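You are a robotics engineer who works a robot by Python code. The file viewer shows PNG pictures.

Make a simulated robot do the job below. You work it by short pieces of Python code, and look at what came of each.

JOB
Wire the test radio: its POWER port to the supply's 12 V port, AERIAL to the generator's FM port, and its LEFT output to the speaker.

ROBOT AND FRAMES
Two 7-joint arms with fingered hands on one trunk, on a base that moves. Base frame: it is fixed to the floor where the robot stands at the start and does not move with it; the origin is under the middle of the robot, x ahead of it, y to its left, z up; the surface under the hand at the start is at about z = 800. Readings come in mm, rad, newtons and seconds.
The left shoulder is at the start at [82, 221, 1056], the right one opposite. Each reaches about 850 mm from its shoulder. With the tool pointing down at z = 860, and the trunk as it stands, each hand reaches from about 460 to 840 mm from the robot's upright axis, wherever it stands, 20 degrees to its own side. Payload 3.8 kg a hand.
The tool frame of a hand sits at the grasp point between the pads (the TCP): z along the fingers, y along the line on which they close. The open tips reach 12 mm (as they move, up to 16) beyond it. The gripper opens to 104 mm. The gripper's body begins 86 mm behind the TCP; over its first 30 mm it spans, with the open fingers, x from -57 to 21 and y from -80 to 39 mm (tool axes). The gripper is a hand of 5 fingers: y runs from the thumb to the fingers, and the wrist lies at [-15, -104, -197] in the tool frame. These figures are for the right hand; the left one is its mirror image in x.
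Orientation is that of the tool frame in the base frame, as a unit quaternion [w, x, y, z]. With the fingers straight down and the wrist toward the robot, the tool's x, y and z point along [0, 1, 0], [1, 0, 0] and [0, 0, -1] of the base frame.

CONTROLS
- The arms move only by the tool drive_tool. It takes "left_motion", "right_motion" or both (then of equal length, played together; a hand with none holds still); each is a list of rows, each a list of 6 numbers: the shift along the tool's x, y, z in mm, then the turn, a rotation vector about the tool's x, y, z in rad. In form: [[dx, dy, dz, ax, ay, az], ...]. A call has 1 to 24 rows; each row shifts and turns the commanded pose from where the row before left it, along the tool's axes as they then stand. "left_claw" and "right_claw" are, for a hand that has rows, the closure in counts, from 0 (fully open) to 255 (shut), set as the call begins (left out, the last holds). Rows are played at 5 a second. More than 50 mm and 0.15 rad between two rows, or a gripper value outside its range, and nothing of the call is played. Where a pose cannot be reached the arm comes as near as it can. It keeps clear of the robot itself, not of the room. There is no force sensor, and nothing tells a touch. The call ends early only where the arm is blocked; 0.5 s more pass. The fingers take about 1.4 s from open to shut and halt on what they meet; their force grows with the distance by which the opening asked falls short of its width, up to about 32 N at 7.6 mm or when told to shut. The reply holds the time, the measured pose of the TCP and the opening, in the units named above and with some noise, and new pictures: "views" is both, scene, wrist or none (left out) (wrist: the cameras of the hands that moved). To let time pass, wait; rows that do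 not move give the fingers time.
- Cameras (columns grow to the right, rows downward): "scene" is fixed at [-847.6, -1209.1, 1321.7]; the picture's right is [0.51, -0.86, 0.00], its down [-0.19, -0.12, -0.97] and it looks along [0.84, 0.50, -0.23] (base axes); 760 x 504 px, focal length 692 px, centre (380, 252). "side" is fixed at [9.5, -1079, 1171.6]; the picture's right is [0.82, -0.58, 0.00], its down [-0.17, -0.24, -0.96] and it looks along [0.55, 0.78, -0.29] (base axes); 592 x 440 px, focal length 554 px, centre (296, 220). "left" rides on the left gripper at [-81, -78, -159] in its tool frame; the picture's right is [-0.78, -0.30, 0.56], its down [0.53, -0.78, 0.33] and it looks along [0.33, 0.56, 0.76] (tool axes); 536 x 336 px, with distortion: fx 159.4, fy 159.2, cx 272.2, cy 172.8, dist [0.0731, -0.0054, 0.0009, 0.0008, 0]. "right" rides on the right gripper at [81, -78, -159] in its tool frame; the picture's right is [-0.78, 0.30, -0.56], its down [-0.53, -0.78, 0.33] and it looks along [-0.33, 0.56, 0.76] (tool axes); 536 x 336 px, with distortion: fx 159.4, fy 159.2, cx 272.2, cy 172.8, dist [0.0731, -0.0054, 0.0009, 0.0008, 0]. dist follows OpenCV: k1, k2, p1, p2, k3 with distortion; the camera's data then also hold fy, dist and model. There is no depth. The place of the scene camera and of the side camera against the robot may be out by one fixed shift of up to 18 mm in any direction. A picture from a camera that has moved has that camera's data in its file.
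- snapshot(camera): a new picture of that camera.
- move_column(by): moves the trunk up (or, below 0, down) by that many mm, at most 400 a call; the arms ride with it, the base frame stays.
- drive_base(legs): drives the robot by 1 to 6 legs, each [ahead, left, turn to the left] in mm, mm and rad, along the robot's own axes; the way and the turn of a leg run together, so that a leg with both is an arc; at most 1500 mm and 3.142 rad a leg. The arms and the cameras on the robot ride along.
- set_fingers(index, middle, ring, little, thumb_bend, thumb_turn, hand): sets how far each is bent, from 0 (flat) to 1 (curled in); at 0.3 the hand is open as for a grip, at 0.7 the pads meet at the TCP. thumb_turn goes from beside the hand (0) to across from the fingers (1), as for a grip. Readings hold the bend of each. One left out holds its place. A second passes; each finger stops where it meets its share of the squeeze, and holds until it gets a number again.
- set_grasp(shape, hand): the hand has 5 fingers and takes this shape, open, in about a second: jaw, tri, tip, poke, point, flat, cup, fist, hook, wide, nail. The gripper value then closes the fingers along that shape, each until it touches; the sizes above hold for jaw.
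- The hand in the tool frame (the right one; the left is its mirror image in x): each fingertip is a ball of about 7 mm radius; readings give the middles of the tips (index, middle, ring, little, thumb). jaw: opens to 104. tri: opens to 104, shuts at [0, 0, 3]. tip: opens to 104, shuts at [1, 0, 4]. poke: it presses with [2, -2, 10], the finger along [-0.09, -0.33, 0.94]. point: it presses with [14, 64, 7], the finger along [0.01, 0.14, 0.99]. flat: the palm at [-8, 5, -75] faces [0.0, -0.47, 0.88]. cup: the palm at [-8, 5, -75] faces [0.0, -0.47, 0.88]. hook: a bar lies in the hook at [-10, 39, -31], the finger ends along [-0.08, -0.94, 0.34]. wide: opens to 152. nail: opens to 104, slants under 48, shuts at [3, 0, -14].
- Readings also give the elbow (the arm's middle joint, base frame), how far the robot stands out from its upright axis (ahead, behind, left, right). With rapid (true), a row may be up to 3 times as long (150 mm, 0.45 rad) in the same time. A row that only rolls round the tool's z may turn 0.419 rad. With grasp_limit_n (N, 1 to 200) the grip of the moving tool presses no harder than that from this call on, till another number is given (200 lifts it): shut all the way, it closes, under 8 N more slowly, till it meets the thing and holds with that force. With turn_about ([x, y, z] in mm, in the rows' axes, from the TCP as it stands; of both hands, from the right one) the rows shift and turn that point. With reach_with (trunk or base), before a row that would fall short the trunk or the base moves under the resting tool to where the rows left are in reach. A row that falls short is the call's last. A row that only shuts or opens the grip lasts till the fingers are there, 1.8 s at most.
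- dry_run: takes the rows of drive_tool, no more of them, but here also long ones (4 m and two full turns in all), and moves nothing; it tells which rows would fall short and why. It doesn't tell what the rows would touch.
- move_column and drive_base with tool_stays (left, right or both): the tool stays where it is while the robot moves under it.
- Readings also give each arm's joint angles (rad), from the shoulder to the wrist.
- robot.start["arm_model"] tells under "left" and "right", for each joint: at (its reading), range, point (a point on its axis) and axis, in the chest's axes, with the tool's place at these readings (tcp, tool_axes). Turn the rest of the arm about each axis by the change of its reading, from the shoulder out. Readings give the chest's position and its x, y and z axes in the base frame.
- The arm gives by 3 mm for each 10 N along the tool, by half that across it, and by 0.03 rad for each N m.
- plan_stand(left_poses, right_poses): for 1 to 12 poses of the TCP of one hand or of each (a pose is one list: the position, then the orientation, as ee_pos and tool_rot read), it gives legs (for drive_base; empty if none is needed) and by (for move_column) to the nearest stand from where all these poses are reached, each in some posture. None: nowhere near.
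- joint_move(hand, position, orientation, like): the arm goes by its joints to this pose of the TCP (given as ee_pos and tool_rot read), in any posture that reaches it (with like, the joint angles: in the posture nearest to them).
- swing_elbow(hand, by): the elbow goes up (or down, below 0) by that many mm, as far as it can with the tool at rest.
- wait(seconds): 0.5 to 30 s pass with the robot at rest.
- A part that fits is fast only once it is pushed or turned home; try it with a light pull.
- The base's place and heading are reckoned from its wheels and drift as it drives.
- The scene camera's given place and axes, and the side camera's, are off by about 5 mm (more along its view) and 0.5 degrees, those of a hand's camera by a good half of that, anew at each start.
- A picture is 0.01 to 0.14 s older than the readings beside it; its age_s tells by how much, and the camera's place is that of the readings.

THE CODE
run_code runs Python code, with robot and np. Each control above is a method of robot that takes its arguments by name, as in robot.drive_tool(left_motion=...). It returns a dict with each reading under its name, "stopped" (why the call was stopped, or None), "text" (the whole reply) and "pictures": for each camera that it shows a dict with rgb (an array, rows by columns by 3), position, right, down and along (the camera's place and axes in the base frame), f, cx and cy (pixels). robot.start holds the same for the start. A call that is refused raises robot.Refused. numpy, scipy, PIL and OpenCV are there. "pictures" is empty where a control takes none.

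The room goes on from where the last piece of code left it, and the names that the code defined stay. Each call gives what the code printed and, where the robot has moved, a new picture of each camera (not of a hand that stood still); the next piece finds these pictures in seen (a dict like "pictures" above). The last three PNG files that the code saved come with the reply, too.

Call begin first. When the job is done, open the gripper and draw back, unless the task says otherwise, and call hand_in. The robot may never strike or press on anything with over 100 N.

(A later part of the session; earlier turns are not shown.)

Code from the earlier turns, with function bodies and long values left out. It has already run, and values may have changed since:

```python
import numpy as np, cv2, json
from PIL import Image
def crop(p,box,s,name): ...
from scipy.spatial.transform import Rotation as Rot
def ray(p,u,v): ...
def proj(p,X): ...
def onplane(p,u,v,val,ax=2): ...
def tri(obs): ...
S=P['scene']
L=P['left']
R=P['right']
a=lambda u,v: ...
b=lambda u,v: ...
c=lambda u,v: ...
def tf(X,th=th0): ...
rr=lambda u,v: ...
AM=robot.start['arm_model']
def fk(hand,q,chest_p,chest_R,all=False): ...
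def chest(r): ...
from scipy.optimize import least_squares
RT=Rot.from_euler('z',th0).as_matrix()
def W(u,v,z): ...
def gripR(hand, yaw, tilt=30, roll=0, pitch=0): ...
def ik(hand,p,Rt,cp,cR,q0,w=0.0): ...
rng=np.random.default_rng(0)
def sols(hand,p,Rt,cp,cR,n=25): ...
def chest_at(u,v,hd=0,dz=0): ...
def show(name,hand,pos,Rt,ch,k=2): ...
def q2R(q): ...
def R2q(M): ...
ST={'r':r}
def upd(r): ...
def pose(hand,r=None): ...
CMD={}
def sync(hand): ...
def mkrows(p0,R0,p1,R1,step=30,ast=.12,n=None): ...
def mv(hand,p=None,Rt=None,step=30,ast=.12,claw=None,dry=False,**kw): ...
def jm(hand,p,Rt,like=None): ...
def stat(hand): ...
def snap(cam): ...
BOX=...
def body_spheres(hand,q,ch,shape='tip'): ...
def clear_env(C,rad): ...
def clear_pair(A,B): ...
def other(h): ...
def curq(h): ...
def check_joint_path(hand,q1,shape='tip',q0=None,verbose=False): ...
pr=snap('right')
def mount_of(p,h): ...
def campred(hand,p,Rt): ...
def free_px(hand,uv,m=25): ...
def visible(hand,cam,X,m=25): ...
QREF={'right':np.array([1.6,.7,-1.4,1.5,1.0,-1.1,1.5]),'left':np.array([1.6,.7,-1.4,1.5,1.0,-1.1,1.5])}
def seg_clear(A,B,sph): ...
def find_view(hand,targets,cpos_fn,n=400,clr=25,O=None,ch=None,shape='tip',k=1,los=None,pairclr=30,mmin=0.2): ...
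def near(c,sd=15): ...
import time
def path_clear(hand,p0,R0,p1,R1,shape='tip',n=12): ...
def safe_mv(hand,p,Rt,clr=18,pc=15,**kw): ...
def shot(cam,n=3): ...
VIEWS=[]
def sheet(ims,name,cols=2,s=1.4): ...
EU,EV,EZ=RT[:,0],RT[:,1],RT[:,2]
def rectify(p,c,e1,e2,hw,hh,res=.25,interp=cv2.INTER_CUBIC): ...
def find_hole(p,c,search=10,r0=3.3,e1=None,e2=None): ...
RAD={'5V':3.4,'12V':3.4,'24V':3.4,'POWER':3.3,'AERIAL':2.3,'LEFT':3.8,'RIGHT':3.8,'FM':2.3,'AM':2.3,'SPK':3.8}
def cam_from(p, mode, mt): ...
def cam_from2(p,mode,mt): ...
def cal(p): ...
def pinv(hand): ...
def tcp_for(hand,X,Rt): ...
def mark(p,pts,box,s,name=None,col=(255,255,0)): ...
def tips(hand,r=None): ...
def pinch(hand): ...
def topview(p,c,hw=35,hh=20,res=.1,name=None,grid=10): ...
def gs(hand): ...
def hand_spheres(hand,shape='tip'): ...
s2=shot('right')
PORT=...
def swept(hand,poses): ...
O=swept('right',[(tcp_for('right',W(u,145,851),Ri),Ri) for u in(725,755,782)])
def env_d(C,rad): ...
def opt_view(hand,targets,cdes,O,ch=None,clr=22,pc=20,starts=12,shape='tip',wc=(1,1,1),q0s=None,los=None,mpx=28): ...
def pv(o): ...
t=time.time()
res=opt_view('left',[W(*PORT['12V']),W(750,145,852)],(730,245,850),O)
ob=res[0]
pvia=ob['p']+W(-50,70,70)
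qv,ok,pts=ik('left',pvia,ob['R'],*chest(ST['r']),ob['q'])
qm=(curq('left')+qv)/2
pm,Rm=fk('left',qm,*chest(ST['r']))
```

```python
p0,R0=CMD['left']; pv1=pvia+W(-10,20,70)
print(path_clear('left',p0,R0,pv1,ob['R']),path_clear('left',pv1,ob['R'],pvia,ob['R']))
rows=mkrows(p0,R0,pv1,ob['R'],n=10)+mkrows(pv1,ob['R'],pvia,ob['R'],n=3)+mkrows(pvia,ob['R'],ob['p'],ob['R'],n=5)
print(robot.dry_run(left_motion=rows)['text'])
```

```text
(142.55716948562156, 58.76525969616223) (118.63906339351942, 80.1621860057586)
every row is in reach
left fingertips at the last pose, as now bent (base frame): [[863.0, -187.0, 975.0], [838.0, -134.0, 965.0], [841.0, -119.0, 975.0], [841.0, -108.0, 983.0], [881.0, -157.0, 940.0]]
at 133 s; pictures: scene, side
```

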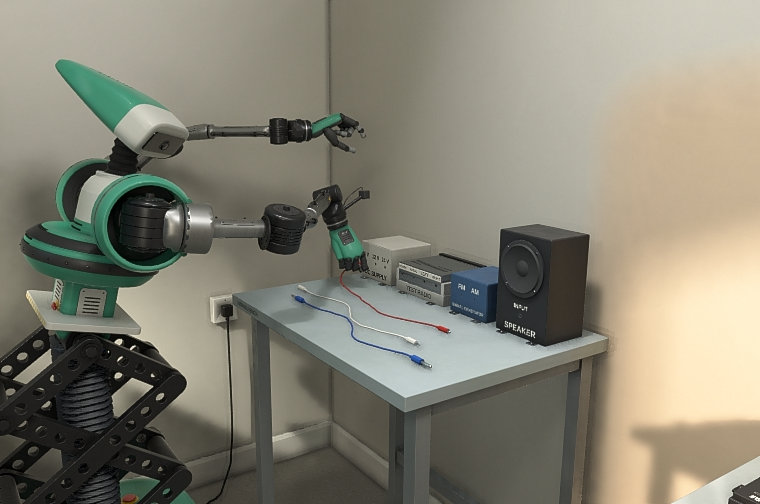

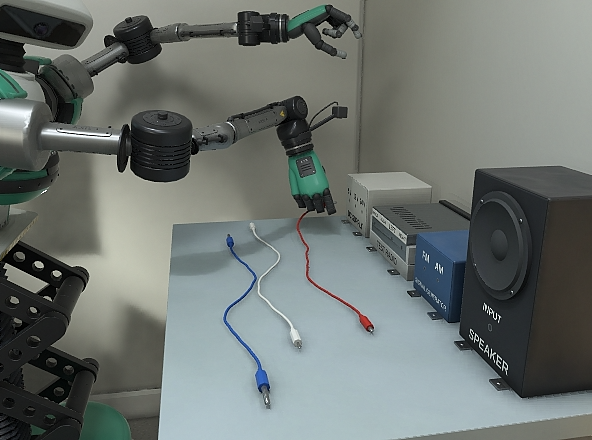

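```python
pv1=pvia+W(15,0,70); print(path_clear('left',p0,R0,pv1,ob['R']))
mv('left',pv1,ob['R'],step=20,ast=.1); stat('left')
mv('left',pvia+W(15,0,0),ob['R'],step=20); stat('left')
mv('left',ob['p'],ob['R'],step=15); upd(robot.wait(seconds=.5)); stat('left'); stat('right')
sl=shot('left'); sr=shot('right')
crop(sl,(330,40,536,240),5,'a.png')
```

```text
(129.65160941643705, 46.392574602893106)
left T [ 825.7  283.9 1098.4] err [0.9 1.  0.2] rot [-0.16, 0.2, 0.08] open 33.2 q [1.766, 0.74, -1.511, 1.283, -2.028, -0.398, 2.724] elb [ 349.2  552.9 1049.5]
left T [ 825.4  282.9 1028.5] err [ 0.6 -0.   0.3] rot [-0.09, 0.24, 0.14] open 33.2 q [1.644, 0.716, -1.524, 1.243, -2.021, -0.51, 2.655] elb [ 350.3  547.  1016.2]
left T [860.2 211.7 958.6] err [ 0.4 -1.2  0.4] rot [-0.28, 0.3, 0.12] open 33.2 q [1.559, 0.394, -1.56, 0.874, -2.044, -0.632, 2.642] elb [388.  463.  988.3]
right T [730.7 151.5 843. ] err [-1.2 -0.3  0.8] rot [-0.02, -0.16, 0.28] open 4.3 q [1.669, 0.112, -1.318, 0.979, 0.984, -1.614, 2.553] elb [ 408.1  -66.8 1024.6]
at 140 s; pictures: scene, left, side, a.png
```

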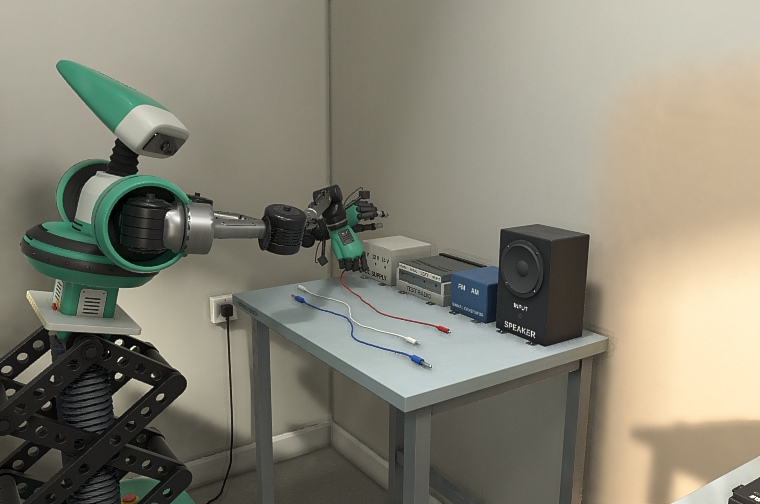

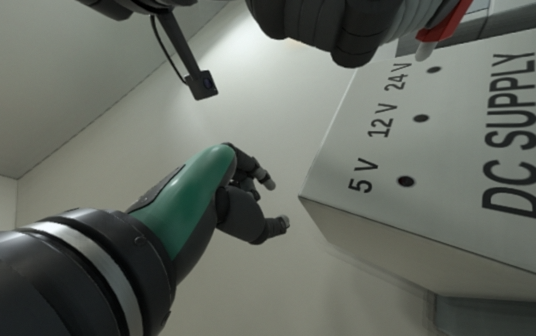

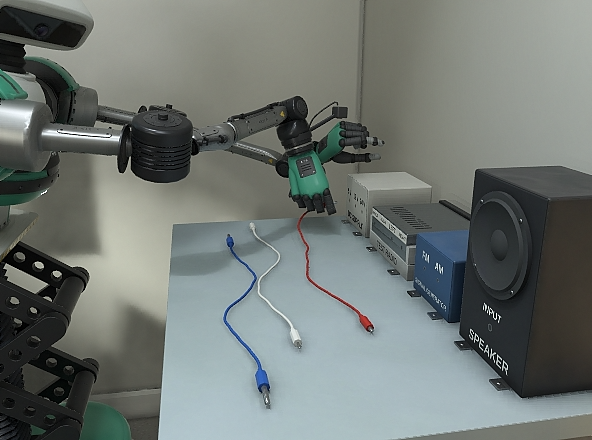

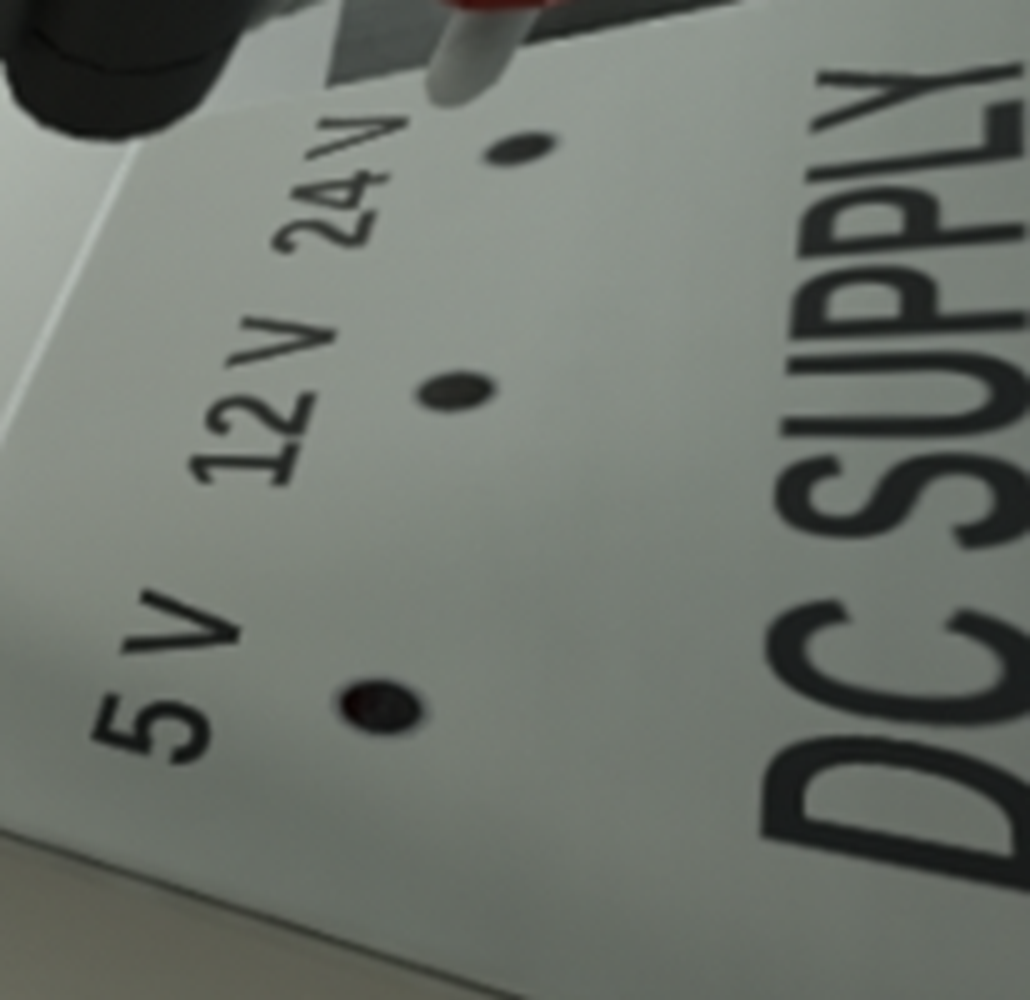

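```python
def basis(p,c,updir=None):
    n=c-p['position']; n/=np.linalg.norm(n)
    if abs(n[2])<.75: e1=np.cross(n,EZ)
    else: e1=EU-n*(EU@n)
    e1/=np.linalg.norm(e1); e2=np.cross(n,e1); return e1,e2
class View:
    def __init__(s,p,c,hw=35,hh=22,res=.1,gain=None):
        s.p=p;s.c=np.array(c,float);s.hw=hw;s.hh=hh;s.res=res;s.e1,s.e2=basis(p,s.c)
        s.f=rectify(p,s.c,s.e1,s.e2,hw,hh,res); g=gain or 200/np.percentile(s.f[...,1],97)
        s.im=np.clip(255*(np.clip(s.f*min(g,3),0,255)/255)**.8,0,255).astype(np.uint8).copy()
    def px(s,X):
        o=s.p['position']; n=np.cross(s.e1,s.e2); d=np.atleast_2d(X)-o; Y=o+d*(((s.c-o)@n)/(d@n))[:,None]-s.c
        out=np.stack([(Y@s.e1+s.hw)/s.res,(Y@s.e2+s.hh)/s.res],-1); return out if len(out)>1 else out[0]
    def obs(s,x,y):
        uv=proj(s.p,s.c+(x*s.res-s.hw)*s.e1+(y*s.res-s.hh)*s.e2); return (s.p,uv[0],uv[1])
    def line(s,pts,col=(255,255,0),closed=False):
        q=s.px(np.array(pts)); cv2.polylines(s.im,[np.round(q*16).astype(np.int32)],closed,col,1,cv2.LINE_AA,4)
    def circle(s,c,n,r,col=(255,255,0)):
        a1=np.cross(n,[.1,.2,.97]);a1/=np.linalg.norm(a1);a2=np.cross(n,a1);t=np.linspace(0,2*np.pi,40)[:,None]
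        s.line(c+r*(np.cos(t)*a1+np.sin(t)*a2),col,True)
    def cross(s,X,col=(0,255,0)):
        x,y=s.px(X); cv2.drawMarker(s.im,(int(round(x)),int(round(y))),col,cv2.MARKER_CROSS,7,1)
    def plug(s,F,d,pl,col=(255,255,0)):
        n=F-s.p['position']; w=np.cross(n,d); w/=np.linalg.norm(w)
        for sg in(1,-1):
            s.line([F+sg*w*pl['rb'],F-d*pl['Lb']+sg*w*pl['rb']],col); s.line([F+sg*w*pl['rp'],F+d*(pl['L']-pl['rp'])+sg*w*pl['rp']],col)
        s.circle(F,d,pl['rb'],col); s.circle(F-d*pl['Lb'],d,pl['rb'],col); s.cross(F+d*pl['L'],col)
    def ticks(s):
        for x in range(0,s.im.shape[1],50):
            cv2.line(s.im,(x,0),(x,6),(0,255,255),1)
            if x%100==0: cv2.putText(s.im,str(x),(x+2,16),0,.35,(0,255,255),1)
        for y in range(0,s.im.shape[0],50):
            cv2.line(s.im,(0,y),(6,y),(0,255,255),1)
            if y%100==0: cv2.putText(s.im,str(y),(8,y+4),0,.35,(0,255,255),1)
def save(vs,name,ax=1):
    Image.fromarray(np.concatenate([v.im for v in vs],ax)).save(name)
def anchor(p,names,main=None,verbose=True):
    # shift/turn the camera so that the known holes fall where they are seen
    p=cal(p); ob_=[]
    for k in names:
        o=find_hole(p,W(*PORT[k]),search=9,r0=RAD[k])
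        if o is not None and abs(o[1]-RAD[k])<.8: ob_.append((k,o[0]))
    def mk(x):
        q=dict(p); q['position']=p['position']+x[:3]; Rr=Rot.from_rotvec(x[3:]/200).as_matrix()
        for a_ in('right','down','along'): q[a_]=Rr@p[a_]
        return q
    def f(x):
        q=mk(x); return np.r_[np.concatenate([(proj(q,W(*PORT[k]))-uv)*(10 if k==main else 2) for k,uv in ob_]),x[:3]/3,x[3:]/1.2]
    s=least_squares(f,np.zeros(6))
    if verbose: print('anchor',[k for k,_ in ob_],RT.T@s.x[:3],s.x[3:],'res',s.fun[:-6])
    return mk(s.x)
PL={'red':dict(rb=5.4,Lb=29.5,rp=2.75,L=9.8),'white':dict(rb=5.4,Lb=29.5,rp=1.75,L=13),'blue':dict(rb=6.3,Lb=29.5,rp=3.17,L=28)}
mv('right',CMD['right'][0]+W(25,0,0),step=8); upd(robot.wait(seconds=.5)); gs('right')
sl=shot('left'); sr=shot('right')
cl=anchor(sl,['5V','12V','24V'],'12V'); cr=cal(sr)
c=W(765,145,853); vl=View(cl,c); vr=View(cr,c); vl.cross(W(*PORT['12V'])); vr.cross(W(*PORT['12V'])); vl.ticks(); vr.ticks(); save([vl,vr],'a.png',0)
```

```text
open 4.3 [  6.8   8.  -12.6] [  4.7 -13.3 -15.3] dist 21.6 pinch [755.2 145.2 854.8]
anchor ['5V', '12V'] [ 0.8  0.7 -0.5] [ 0.9 -0.4  0.1] res [-0.5 -0.1  0.1  0. ]
at 141 s; pictures: scene, right, side, a.png
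```

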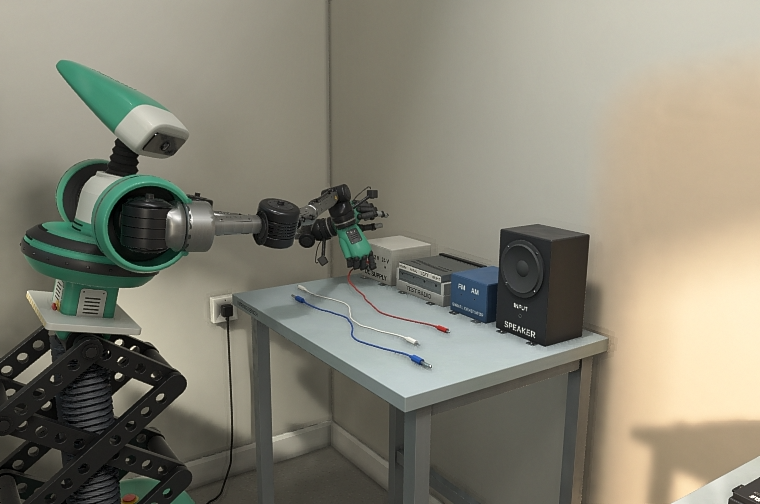

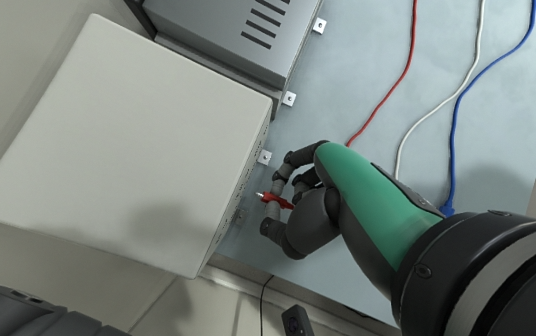

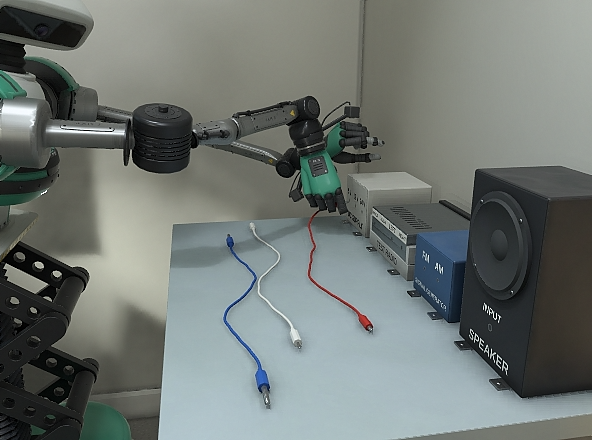

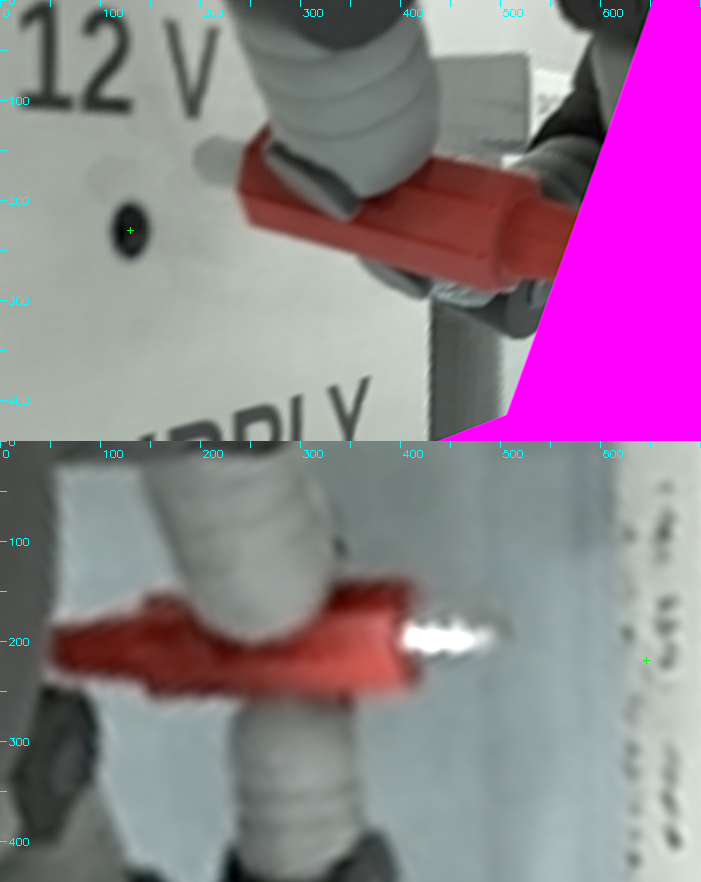

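```python
def dirv(yaw,pit):
    y,p_=np.radians([yaw,pit]); return RT@np.array([np.cos(y)*np.cos(p_),np.sin(y)*np.cos(p_),np.sin(p_)])
def fitplug(pl,F0,tipo,body,pin,ang0=(0,0),aw=.02,front=()):
    R_=lambda l:[ray(*o) for o in l]; tipo,body,pin,front=R_(tipo),R_(body),R_(pin),R_(front)
    def f(x):
        F=x[:3];d=dirv(x[3],x[4]);T=F+d*pl['L'];out=[]
        for o,r_ in tipo:
            # silhouette end of the rounded tip
            w=d-r_*(d@r_); w/=np.linalg.norm(w); Ta=T-d*pl['rp']*.8+w*pl['rp']*.8
            e=(Ta-o)-r_*((Ta-o)@r_); out+=list(e)
        for o,r_ in front: out+=list((F-o)-r_*((F-o)@r_))
        for l,rr_ in((body,pl['rb']+x[5]),(pin,pl['rp']+x[6])):
            for o,r_ in l:
                n=np.cross(r_,d);n/=np.linalg.norm(n); out.append(abs((F-o)@n)-rr_)
        return np.r_[out,x[5]*.7,x[6]*1.5,(x[3]-ang0[0])*aw,(x[4]-ang0[1])*aw,(F-F0)*.02]
    s=least_squares(f,np.r_[F0,ang0,0,0]); x=s.x; d=dirv(x[3],x[4])
    print('F',tf(x[:3]),'tip',tf(x[:3]+d*pl['L']),'yaw %.1f pitch %.1f'%(x[3],x[4]),'dr',x[5:],'res',s.fun[:-7])
    return x[:3],d
F,d=fitplug(PL['red'],W(770,147,856),[vl.obs(194,158),vr.obs(505,194)],
  [vl.obs(250,224),vl.obs(485,292),vl.obs(435,156),vl.obs(520,174),vr.obs(335,140),vr.obs(400,138),vr.obs(160,153),vr.obs(160,257),vr.obs(400,249)],[vl.obs(225,139),vl.obs(230,184)],(2,12))
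vl.plug(F,d,PL['red']);vr.plug(F,d,PL['red']);save([vl,vr],'a.png',0)
```

```text
F [771.5 147.5 857.3] tip [781.  147.8 859.3] yaw 1.9 pitch 11.8 dr [ 0.  -0.3] res [-0.9 -0.3  0.1  0.9  0.2  0.   0.   0.2  0.   0.1  0.1 -0.1 -0.2 -0.1 -0.  -0.2 -0.4]
at 141 s; pictures: a.png
```

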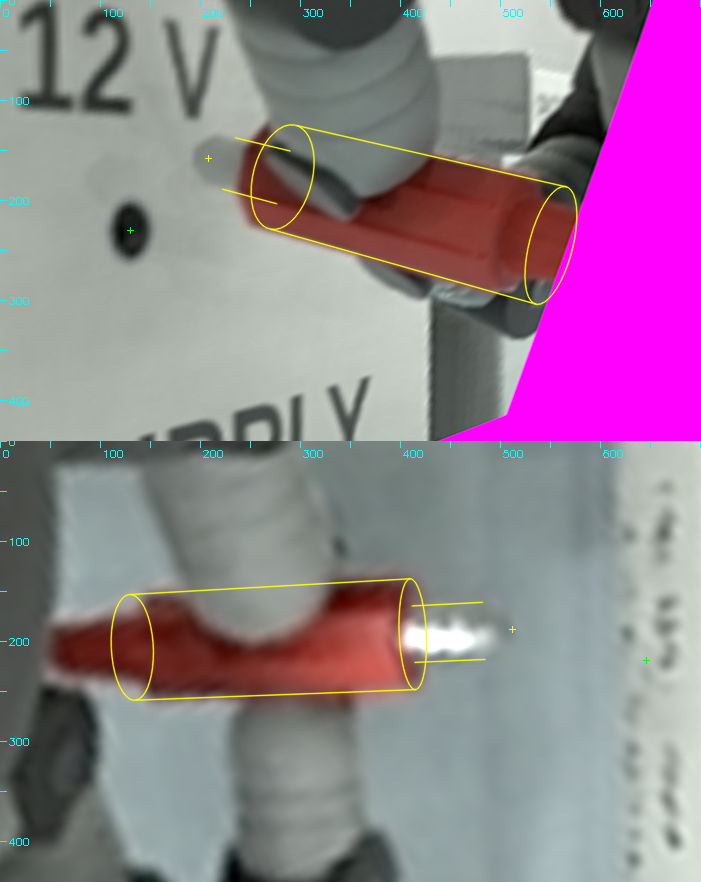

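```python
NRM=dirv(1,0); PV_=np.cross(EZ,NRM)
ref=anchor(VIEWS[1],['5V','12V','24V'],'12V'); ref0=anchor(VIEWS[0],['5V','12V','24V'],'12V')
c0=W(*PORT['12V'])
ims=[rectify(p_,c0+W(0,0,5),-PV_,-EZ,85,58,.25) for p_ in(ref,cl,cr,cal(s2))]
ims=[np.clip(i*200/np.percentile(i[...,1],90),0,255).astype(np.uint8) for i in ims]
Image.fromarray(np.concatenate([np.concatenate(ims[:2],1),np.concatenate(ims[2:],1)],0)).save('a.png')
```

```text
anchor ['5V', '12V', '24V'] [ 0.6  0.1 -0.9] [-0.2  0.2  0.1] res [-0.3  0.5  0.  -0.2  0.1  0.3]
anchor ['5V', '12V', '24V'] [ 0.5  0.2 -0.1] [-0.2  0.   0. ] res [ 0.2  0.3 -0.  -0.1 -0.   0.1]
at 141 s; pictures: a.png
```

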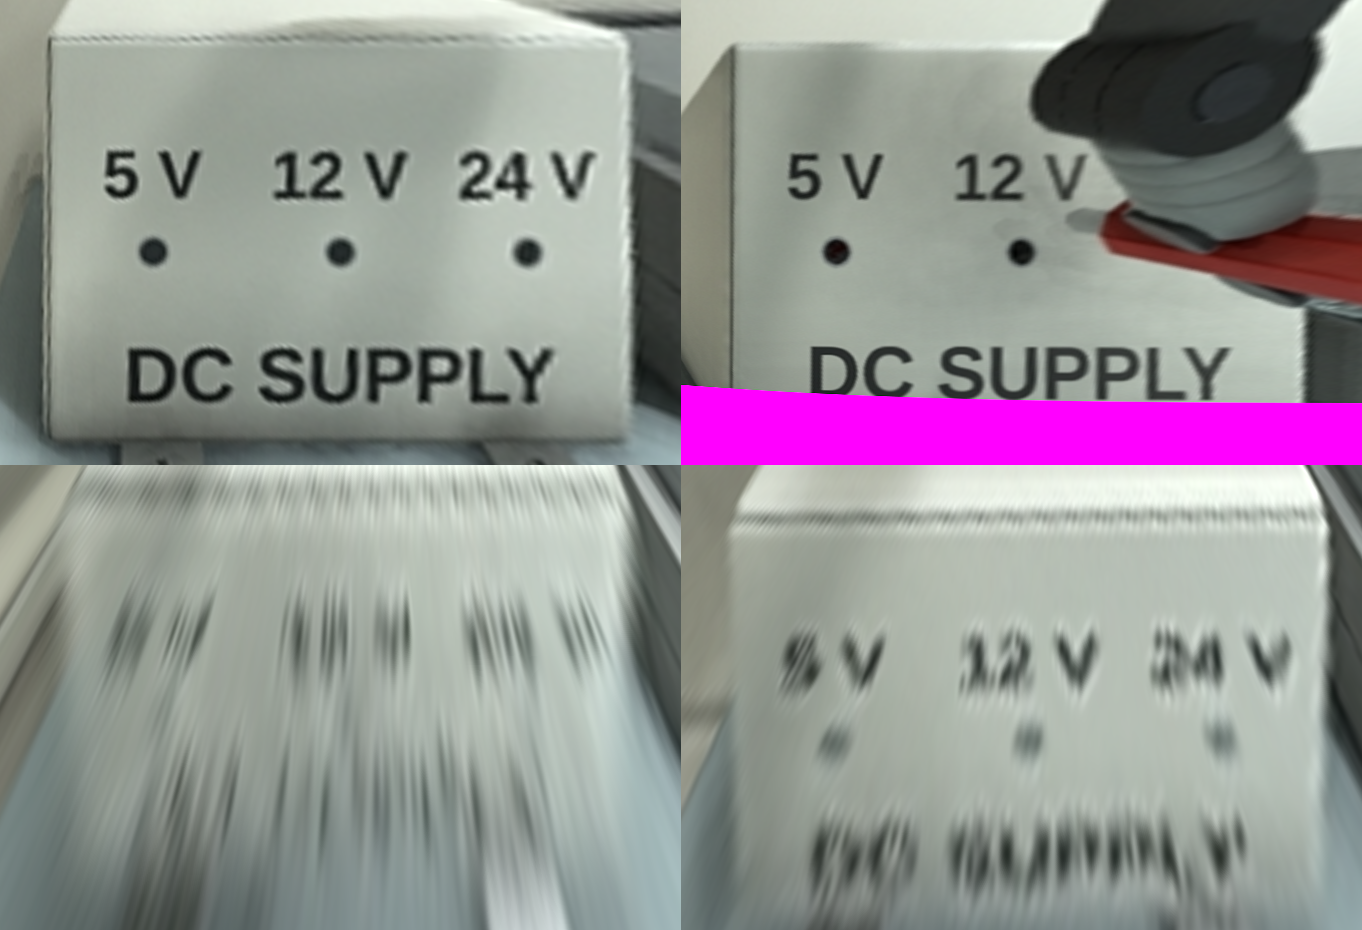

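```python
def align(hand,tip,d,tip_to,d_to,**kw):
    ax=np.cross(d,d_to); s=np.linalg.norm(ax); Rr=Rot.from_rotvec(ax/s*np.arcsin(s)).as_matrix() if s>1e-6 else np.eye(3)
    p0,R0=CMD[hand]; return mv(hand,tip_to+Rr@(p0-tip),Rr@R0,**kw)
tip=W(781.3,149.7,859.3)
mv('right',CMD['right'][0]+W(-3,0,0)); tip=tip+W(-3,0,0)
Rr=Rot.align_vectors([NRM],[d])[0].as_matrix(); p0,R0=CMD['right']; pn=c0-7*NRM+Rr@(p0-tip)
print(path_clear('right',p0,R0,pn,Rr@R0), path_clear('right',pn,Rr@R0,pn+17*NRM,Rr@R0))
align('right',tip,d,c0-7*NRM,NRM,step=3,ast=.04); upd(robot.wait(seconds=.5)); stat('right'); gs('right')
def look(obs,names,main,c=None,hw=30,hh=18,res=.05):
    s=shot(obs); cl=anchor(s,names,main); c0=W(*PORT[main]); v=View(cl,c0-15*NRM if c is None else c,hw,hh,res); v.ticks()
    for k in range(0,45,5): v.cross(c0-k*NRM,(0,255,0) if k%10==0 else (0,160,255))
    return v
vl=look('left',['5V','12V','24V'],'12V'); save([vl],'a.png')
```

```text
(17.205841115445622, 19.5790804401085) (0.5274247911273733, 12.273410921990028)
right T [756.1 148.3 840.4] err [-4.2  0.8  1. ] rot [0.02, -4.5, 0.28] open 3.7 q [1.778, -0.244, -1.316, 0.216, 1.073, -1.532, 2.201] elb [ 393.5   35.7 1062.4]
open 3.7 [  5.6   8.  -13.2] [  6.  -11.6 -15.1] dist 19.7 pinch [755.7 141.5 853.3]
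anchor ['5V', '12V'] [ 0.7  0.4 -1.8] [ 0.8 -0.2  0.1] res [-0.4 -0.1  0.1  0. ]
at 144 s; pictures: scene, right, side, a.png
```

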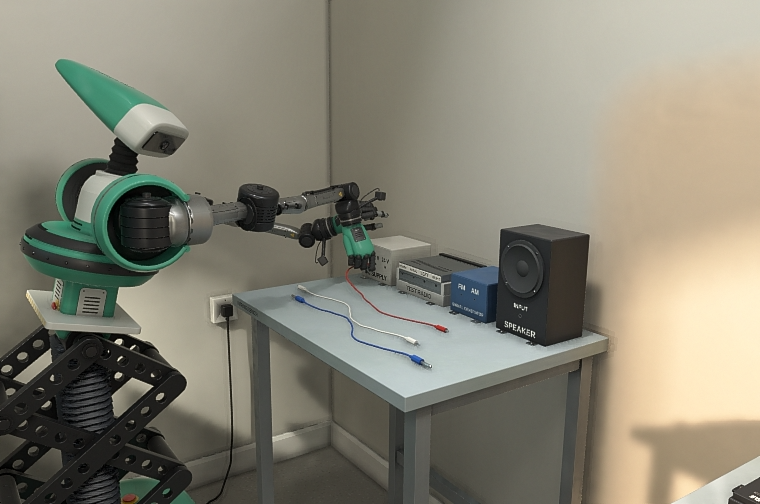

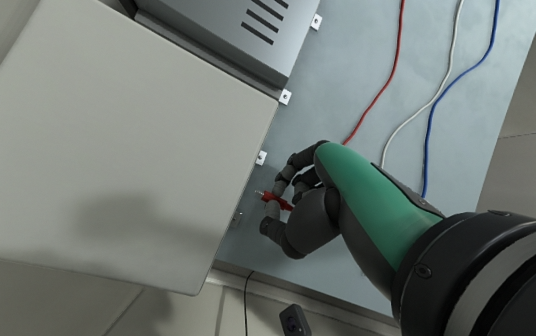

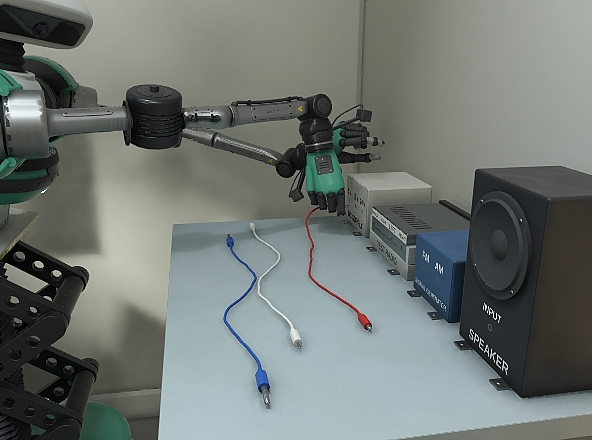

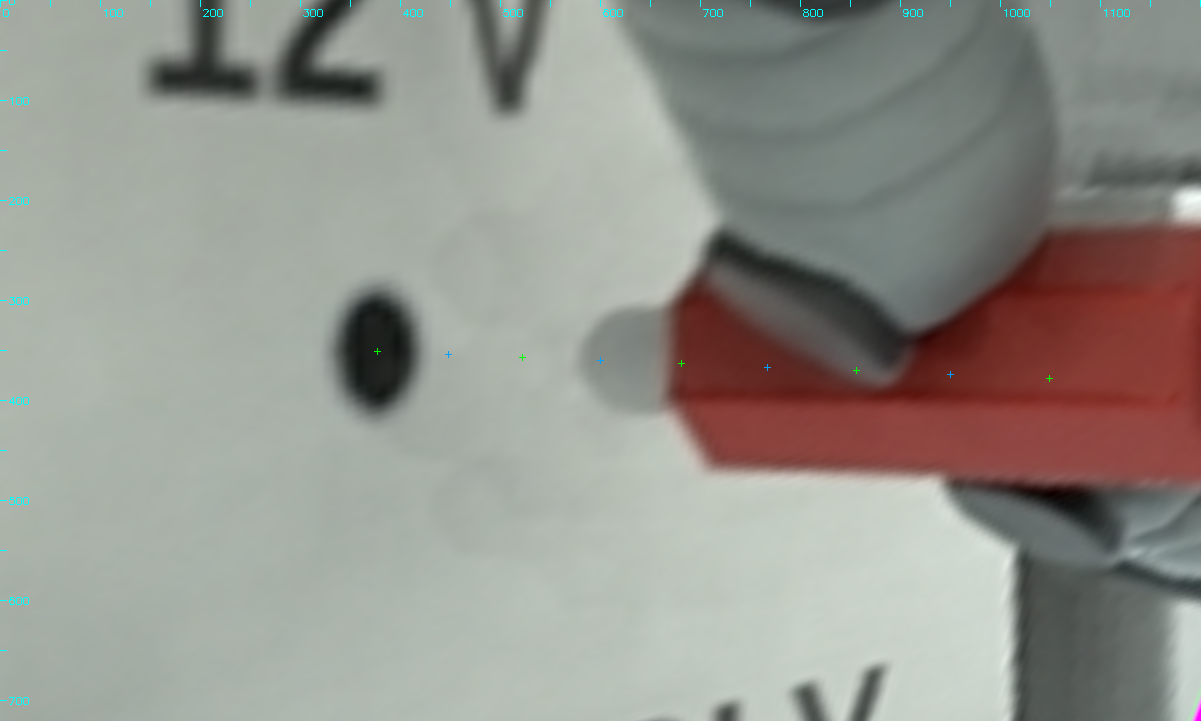

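```python
print(ST['r']['text'][-900:])
for z in (0,100,200,300):
    print(z,onplane(R,112,258,z),onplane(R,98,248,z),onplane(L,460,300,z),onplane(L,460,305,z))
# table legs
for n,o in {'legFL':[(pr,20,292)],}.items(): pass
g=seen['scene']; crop(g,(0,280,440,504),3,'a.png')
for n,u,v in [('FLleg top',261,320),('FRleg top',418,415)]:
    print(n,tf(onplane(S,u,v,760)))
r0=robot.drive_tool(right_motion=[[0]*6]); print(r0['text'][:300]); upd(r0); stat('right')
```

```text
96, 0.57, 1.0]
left_fingertips: [[0.0, 23.7, 4.0], [9.9, -4.5, -46.9], [24.7, -6.9, -54.4], [36.0, -8.4, -62.6], [0.1, -24.6, 2.9]]
left_joint angles: [1.555, 0.386, -1.566, 0.859, -2.047, -0.641, 2.651]
left_elbow: [546.3, 258.5, 989.3]
right_ee_pos: [747.9, -185.1, 840.4]
right_tool_rot: [-0.206, 0.93, -0.261, 0.155]
right_opening: 3.7
right_shape: nail
right_bend: [0.75, 1.0, 1.0, 1.0, 0.5, 1.0]
right_fingertips: [[5.6, 8.0, -13.2], [-7.9, -2.5, -58.7], [-26.2, -5.2, -66.0], [-37.3, -4.9, -70.9], [6.0, -11.6, -15.1]]
right_joint angles: [1.778, -0.244, -1.316, 0.216, 1.073, -1.532, 2.201]
right_elbow: [371.7, -133.9, 1062.4]
trunk travel left (down, up): [-149.0, 308.0]
robot x, y, heading: [100.7, 129.6, -0.428]
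stands out: [841.0, 375.0, 367.0, 360.0]
chest position: [135.7, 108.3, 1071.4]
chest axes: [[0.8814, -0.4046, -0.2439], [0.4172, 0.9088, -0.0001], [0.2217, -0.1017, 0.9698]]
0 [ 160.3 -257.     0. ] [ 183.5 -177.     0. ] [ 196.  -172.4    0. ] [ 180.6 -159.     0. ]
100 [ 167.8 -265.7  100. ] [ 189.3 -191.9  100. ] [ 215.7 -165.8  100. ] [ 201.5 -153.5  100. ]
200 [ 175.4 -274.5  200. ] [ 195.1 -206.7  200. ] [ 235.4 -159.3  200. ] [ 222.4 -147.9  200. ]
300 [ 183.  -283.2  300. ] [ 200.9 -221.5  300. ] [ 255.2 -152.8  300. ] [ 243.3 -142.4  300. ]
FLleg top [431.   88.6 760. ]
FRleg top [ 438.6 -553.4  760. ]
clock: 144.7
left_ee_pos: [870.5, -170.8, 958.6]
left_tool_rot: [0.451, 0.732, 0.045, 0.508]
left_opening: 33.2
left_shape: tip
left_bend: [0.56, 0.93, 0.95, 0.96, 0.57, 1.0]
left_fingertips: [[0.0, 23.7, 4.0], [9.9, -4.5, -46.9], [24.7, -6.9, -54.4], [36.0, -8.4, -62.6], [0.1, -24.6, 2.9]]
left_joi
right T [756.3 148.3 840.3] err [-3.9  0.8  0.9] rot [0.02, -4.5, 0.28] open 3.7 q [1.778, -0.244, -1.316, 0.216, 1.075, -1.532, 2.201] elb [ 393.5   35.7 1062.4]
at 145 s; pictures: scene, side, a.png
```

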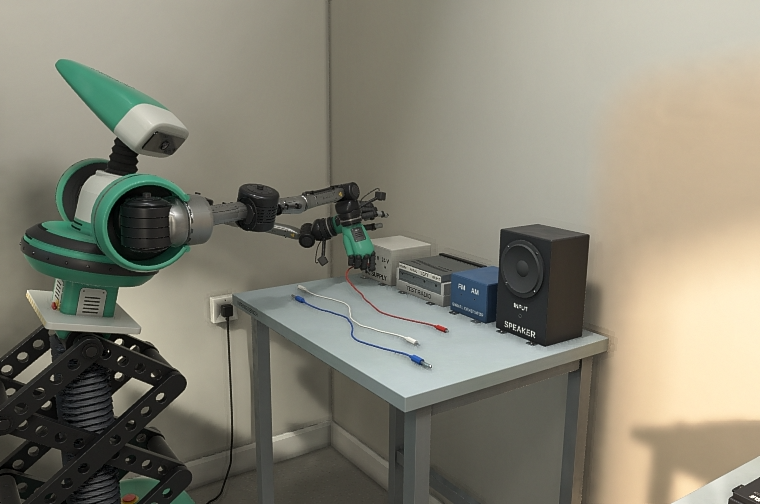

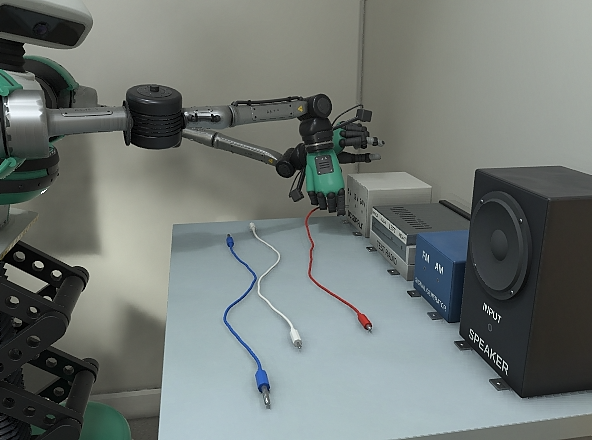

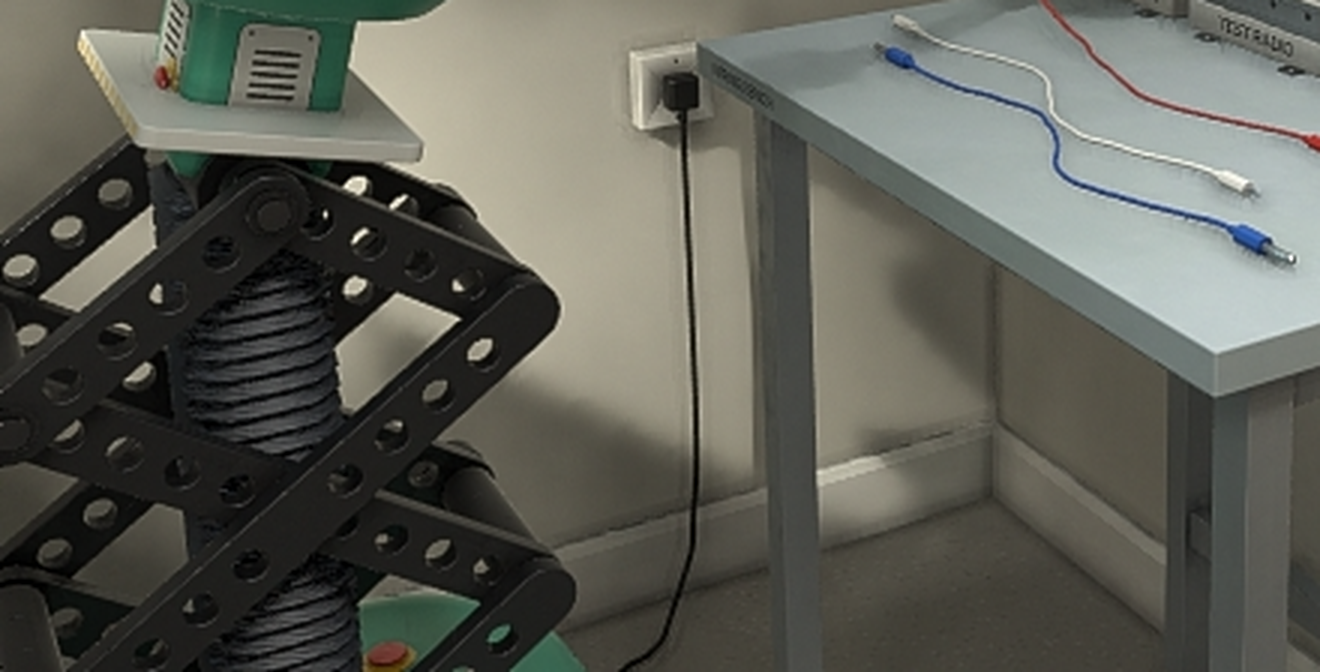

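```python
pnow,Rnow=pose('right')
mv('right',pnow-20*NRM,Rnow,step=6,ast=.04); stat('right')
sa=shot('right')
r=upd(robot.drive_base(legs=[[50,10,0]],tool_stays='both')); print(r['robot x, y, heading'],tf(list(r['robot x, y, heading'][:2])+[0])); stat('right'); stat('left'); gs('right')
sb=shot('right')
Image.fromarray(np.concatenate([mark(s,[],(248,178,303,228),7) for s in(s2,sr,sa,sb)],1)).save('a.png')
```

```text
right T [730.4 148.  840. ] err [-5.9  0.1 -0.3] rot [0.1, -4.52, 0.36] open 4.4 q [1.705, 0.089, -1.375, 0.904, 1.075, -1.607, 2.527] elb [ 409.7  -58.5 1034.1]
[147.9, 113.7, -0.431] [ 86.  165.6   0. ]
right T [730.4 148.5 839.9] err [-5.9  0.5 -0.4] rot [0.15, -4.44, 0.65] open 4.4 q [1.672, 0.269, -1.382, 1.274, 1.098, -1.686, 2.697] elb [ 456.8 -102.2 1022.3]
left T [861.3 213.7 959. ] err [1.5 0.8 0.8] rot [-0.12, 0.19, 0.28] open 33.2 q [1.426, 0.55, -1.395, 1.225, -1.95, -0.515, 2.365] elb [408.7 516.4 962.6]
open 4.4 [  5.6   8.  -13.2] [  4.8 -11.9 -15.2] dist 20.0 pinch [729.1 141.7 852.8]
at 148 s; pictures: scene, right, side, a.png
```

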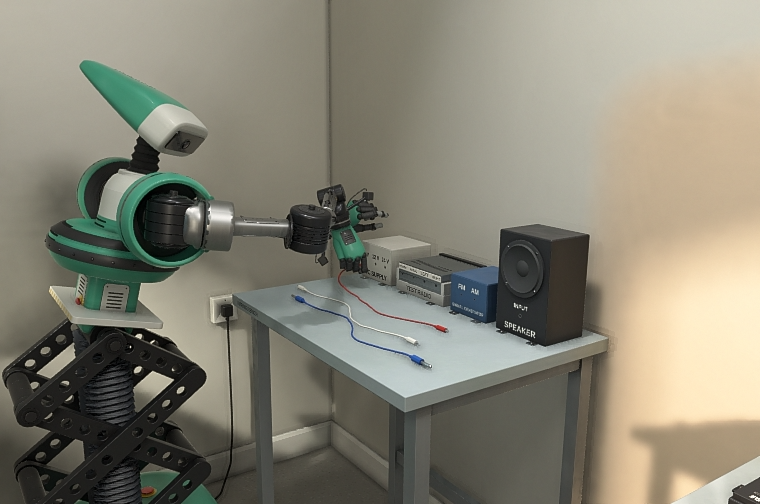

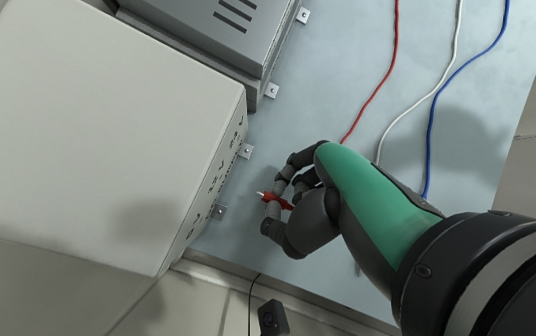

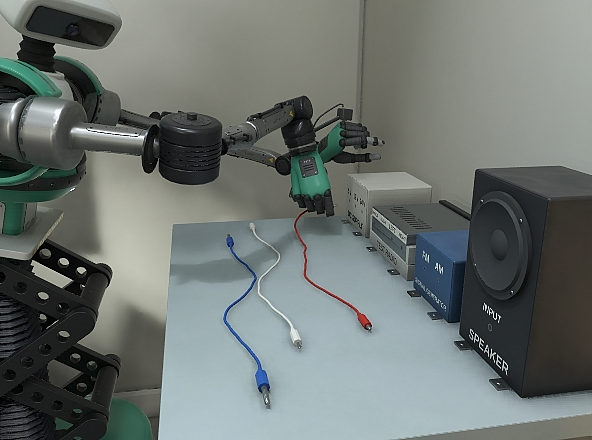

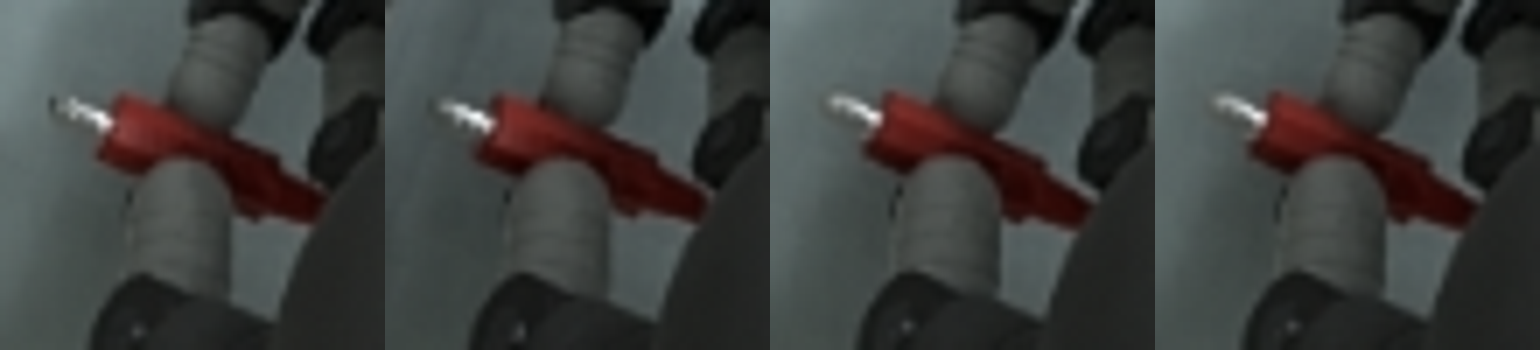

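```python
sync('right');sync('left')
_mv=mv
def mv(hand,*a,**k):
    r=_mv(hand,*a,**k)
    if r is not None:
        p,Rm=pose(hand); e=np.linalg.norm(p-CMD[hand][0]); an=np.degrees(Rot.from_matrix(Rm@CMD[hand][1].T).magnitude())
        if e>4.5 or an>1.2: print('!! off by %.1f mm %.1f deg'%(e,an), r['text'].split('\n')[0])
    return r
def pf(c0,a,b,z): return c0+a*NRM+b*PV_+(z-851.2)*EZ
ims=[]
for p_ in(ref,ref0,cal(sb),cal(s2)):
    row=[np.clip(rectify(p_,pf(c0,-12,b_,805),-PV_,-NRM,18,16,.1)*1.6,0,255).astype(np.uint8).copy() for b_ in(46,-46)]
    for im in row:
        for x in range(30,360,50):
            for y in range(10,320,50): cv2.drawMarker(im,(x,y),(255,255,0),cv2.MARKER_CROSS,3,1)
    ims.append(np.concatenate(row,1))
Image.fromarray(np.concatenate([np.concatenate(ims[:2],1),np.concatenate(ims[2:],1)],0)).save('a.png')
```

```text
at 148 s; pictures: a.png
```

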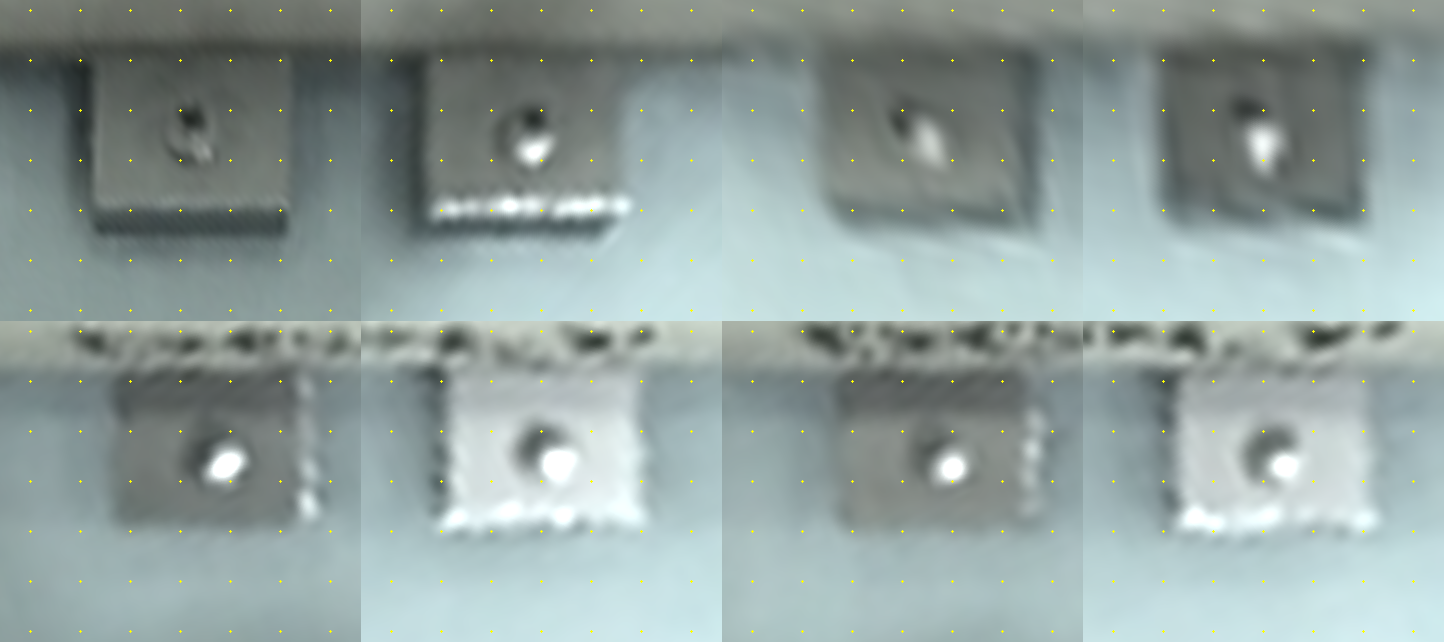

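```python
def brackets(p_,cen,b=44.8,z=805,a=-12,gain=1.6):
    row=[np.clip(rectify(p_,cen+a*NRM+b_*PV_+(z-cen[2])*EZ,-PV_,-NRM,17.5,12,.1)*gain,0,255).astype(np.uint8).copy() for b_ in(b,-b)]
    for im in row:
        for x in (75,275):
            for y in range(10,170,12): cv2.line(im,(x,y),(x,y+3),(255,255,0))
        for x in range(75,276,12): cv2.line(im,(x,167),(x+3,167),(255,255,0))
    im=np.concatenate(row,1)[:,:701]; return im
def shifted(p,du,dv,dz=0):
    q=dict(p); q['position']=p['position']+du*NRM+dv*PV_+dz*EZ; return q
mv('right',CMD['right'][0]+22*NRM,step=6); upd(robot.wait(seconds=.5)); stat('right'); gs('right')
sl=shot('left'); sr=shot('right')
cl=anchor(sl,['5V','12V','24V'],'12V'); cr=shifted(cal(sr),-.5,1.8)
c=W(765,145,853); vl=View(cl,c); vr=View(cr,c); vl.cross(c0); vr.cross(c0); vl.ticks(); vr.ticks()
Image.fromarray(np.concatenate([vl.im,vr.im,brackets(cr,c0)],0)).save('a.png')
```

```text
right T [752.6 147.5 838.6] err [ 0.2 -1.4 -1.3] rot [0.0, 0.0, 0.0] open 4.4 q [1.681, 0.216, -1.379, 1.141, 1.087, -1.655, 2.625] elb [ 458.5  -85.7 1025.5]
open 4.4 [  5.6   8.  -13.2] [  4.8 -11.9 -15.2] dist 20.0 pinch [751.3 140.7 851.5]
anchor ['5V', '12V'] [0.3 0.4 0.5] [ 0.3 -0.2  0. ] res [-0.2 -0.   0.1  0. ]
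at 150 s; pictures: scene, right, side, a.png
```

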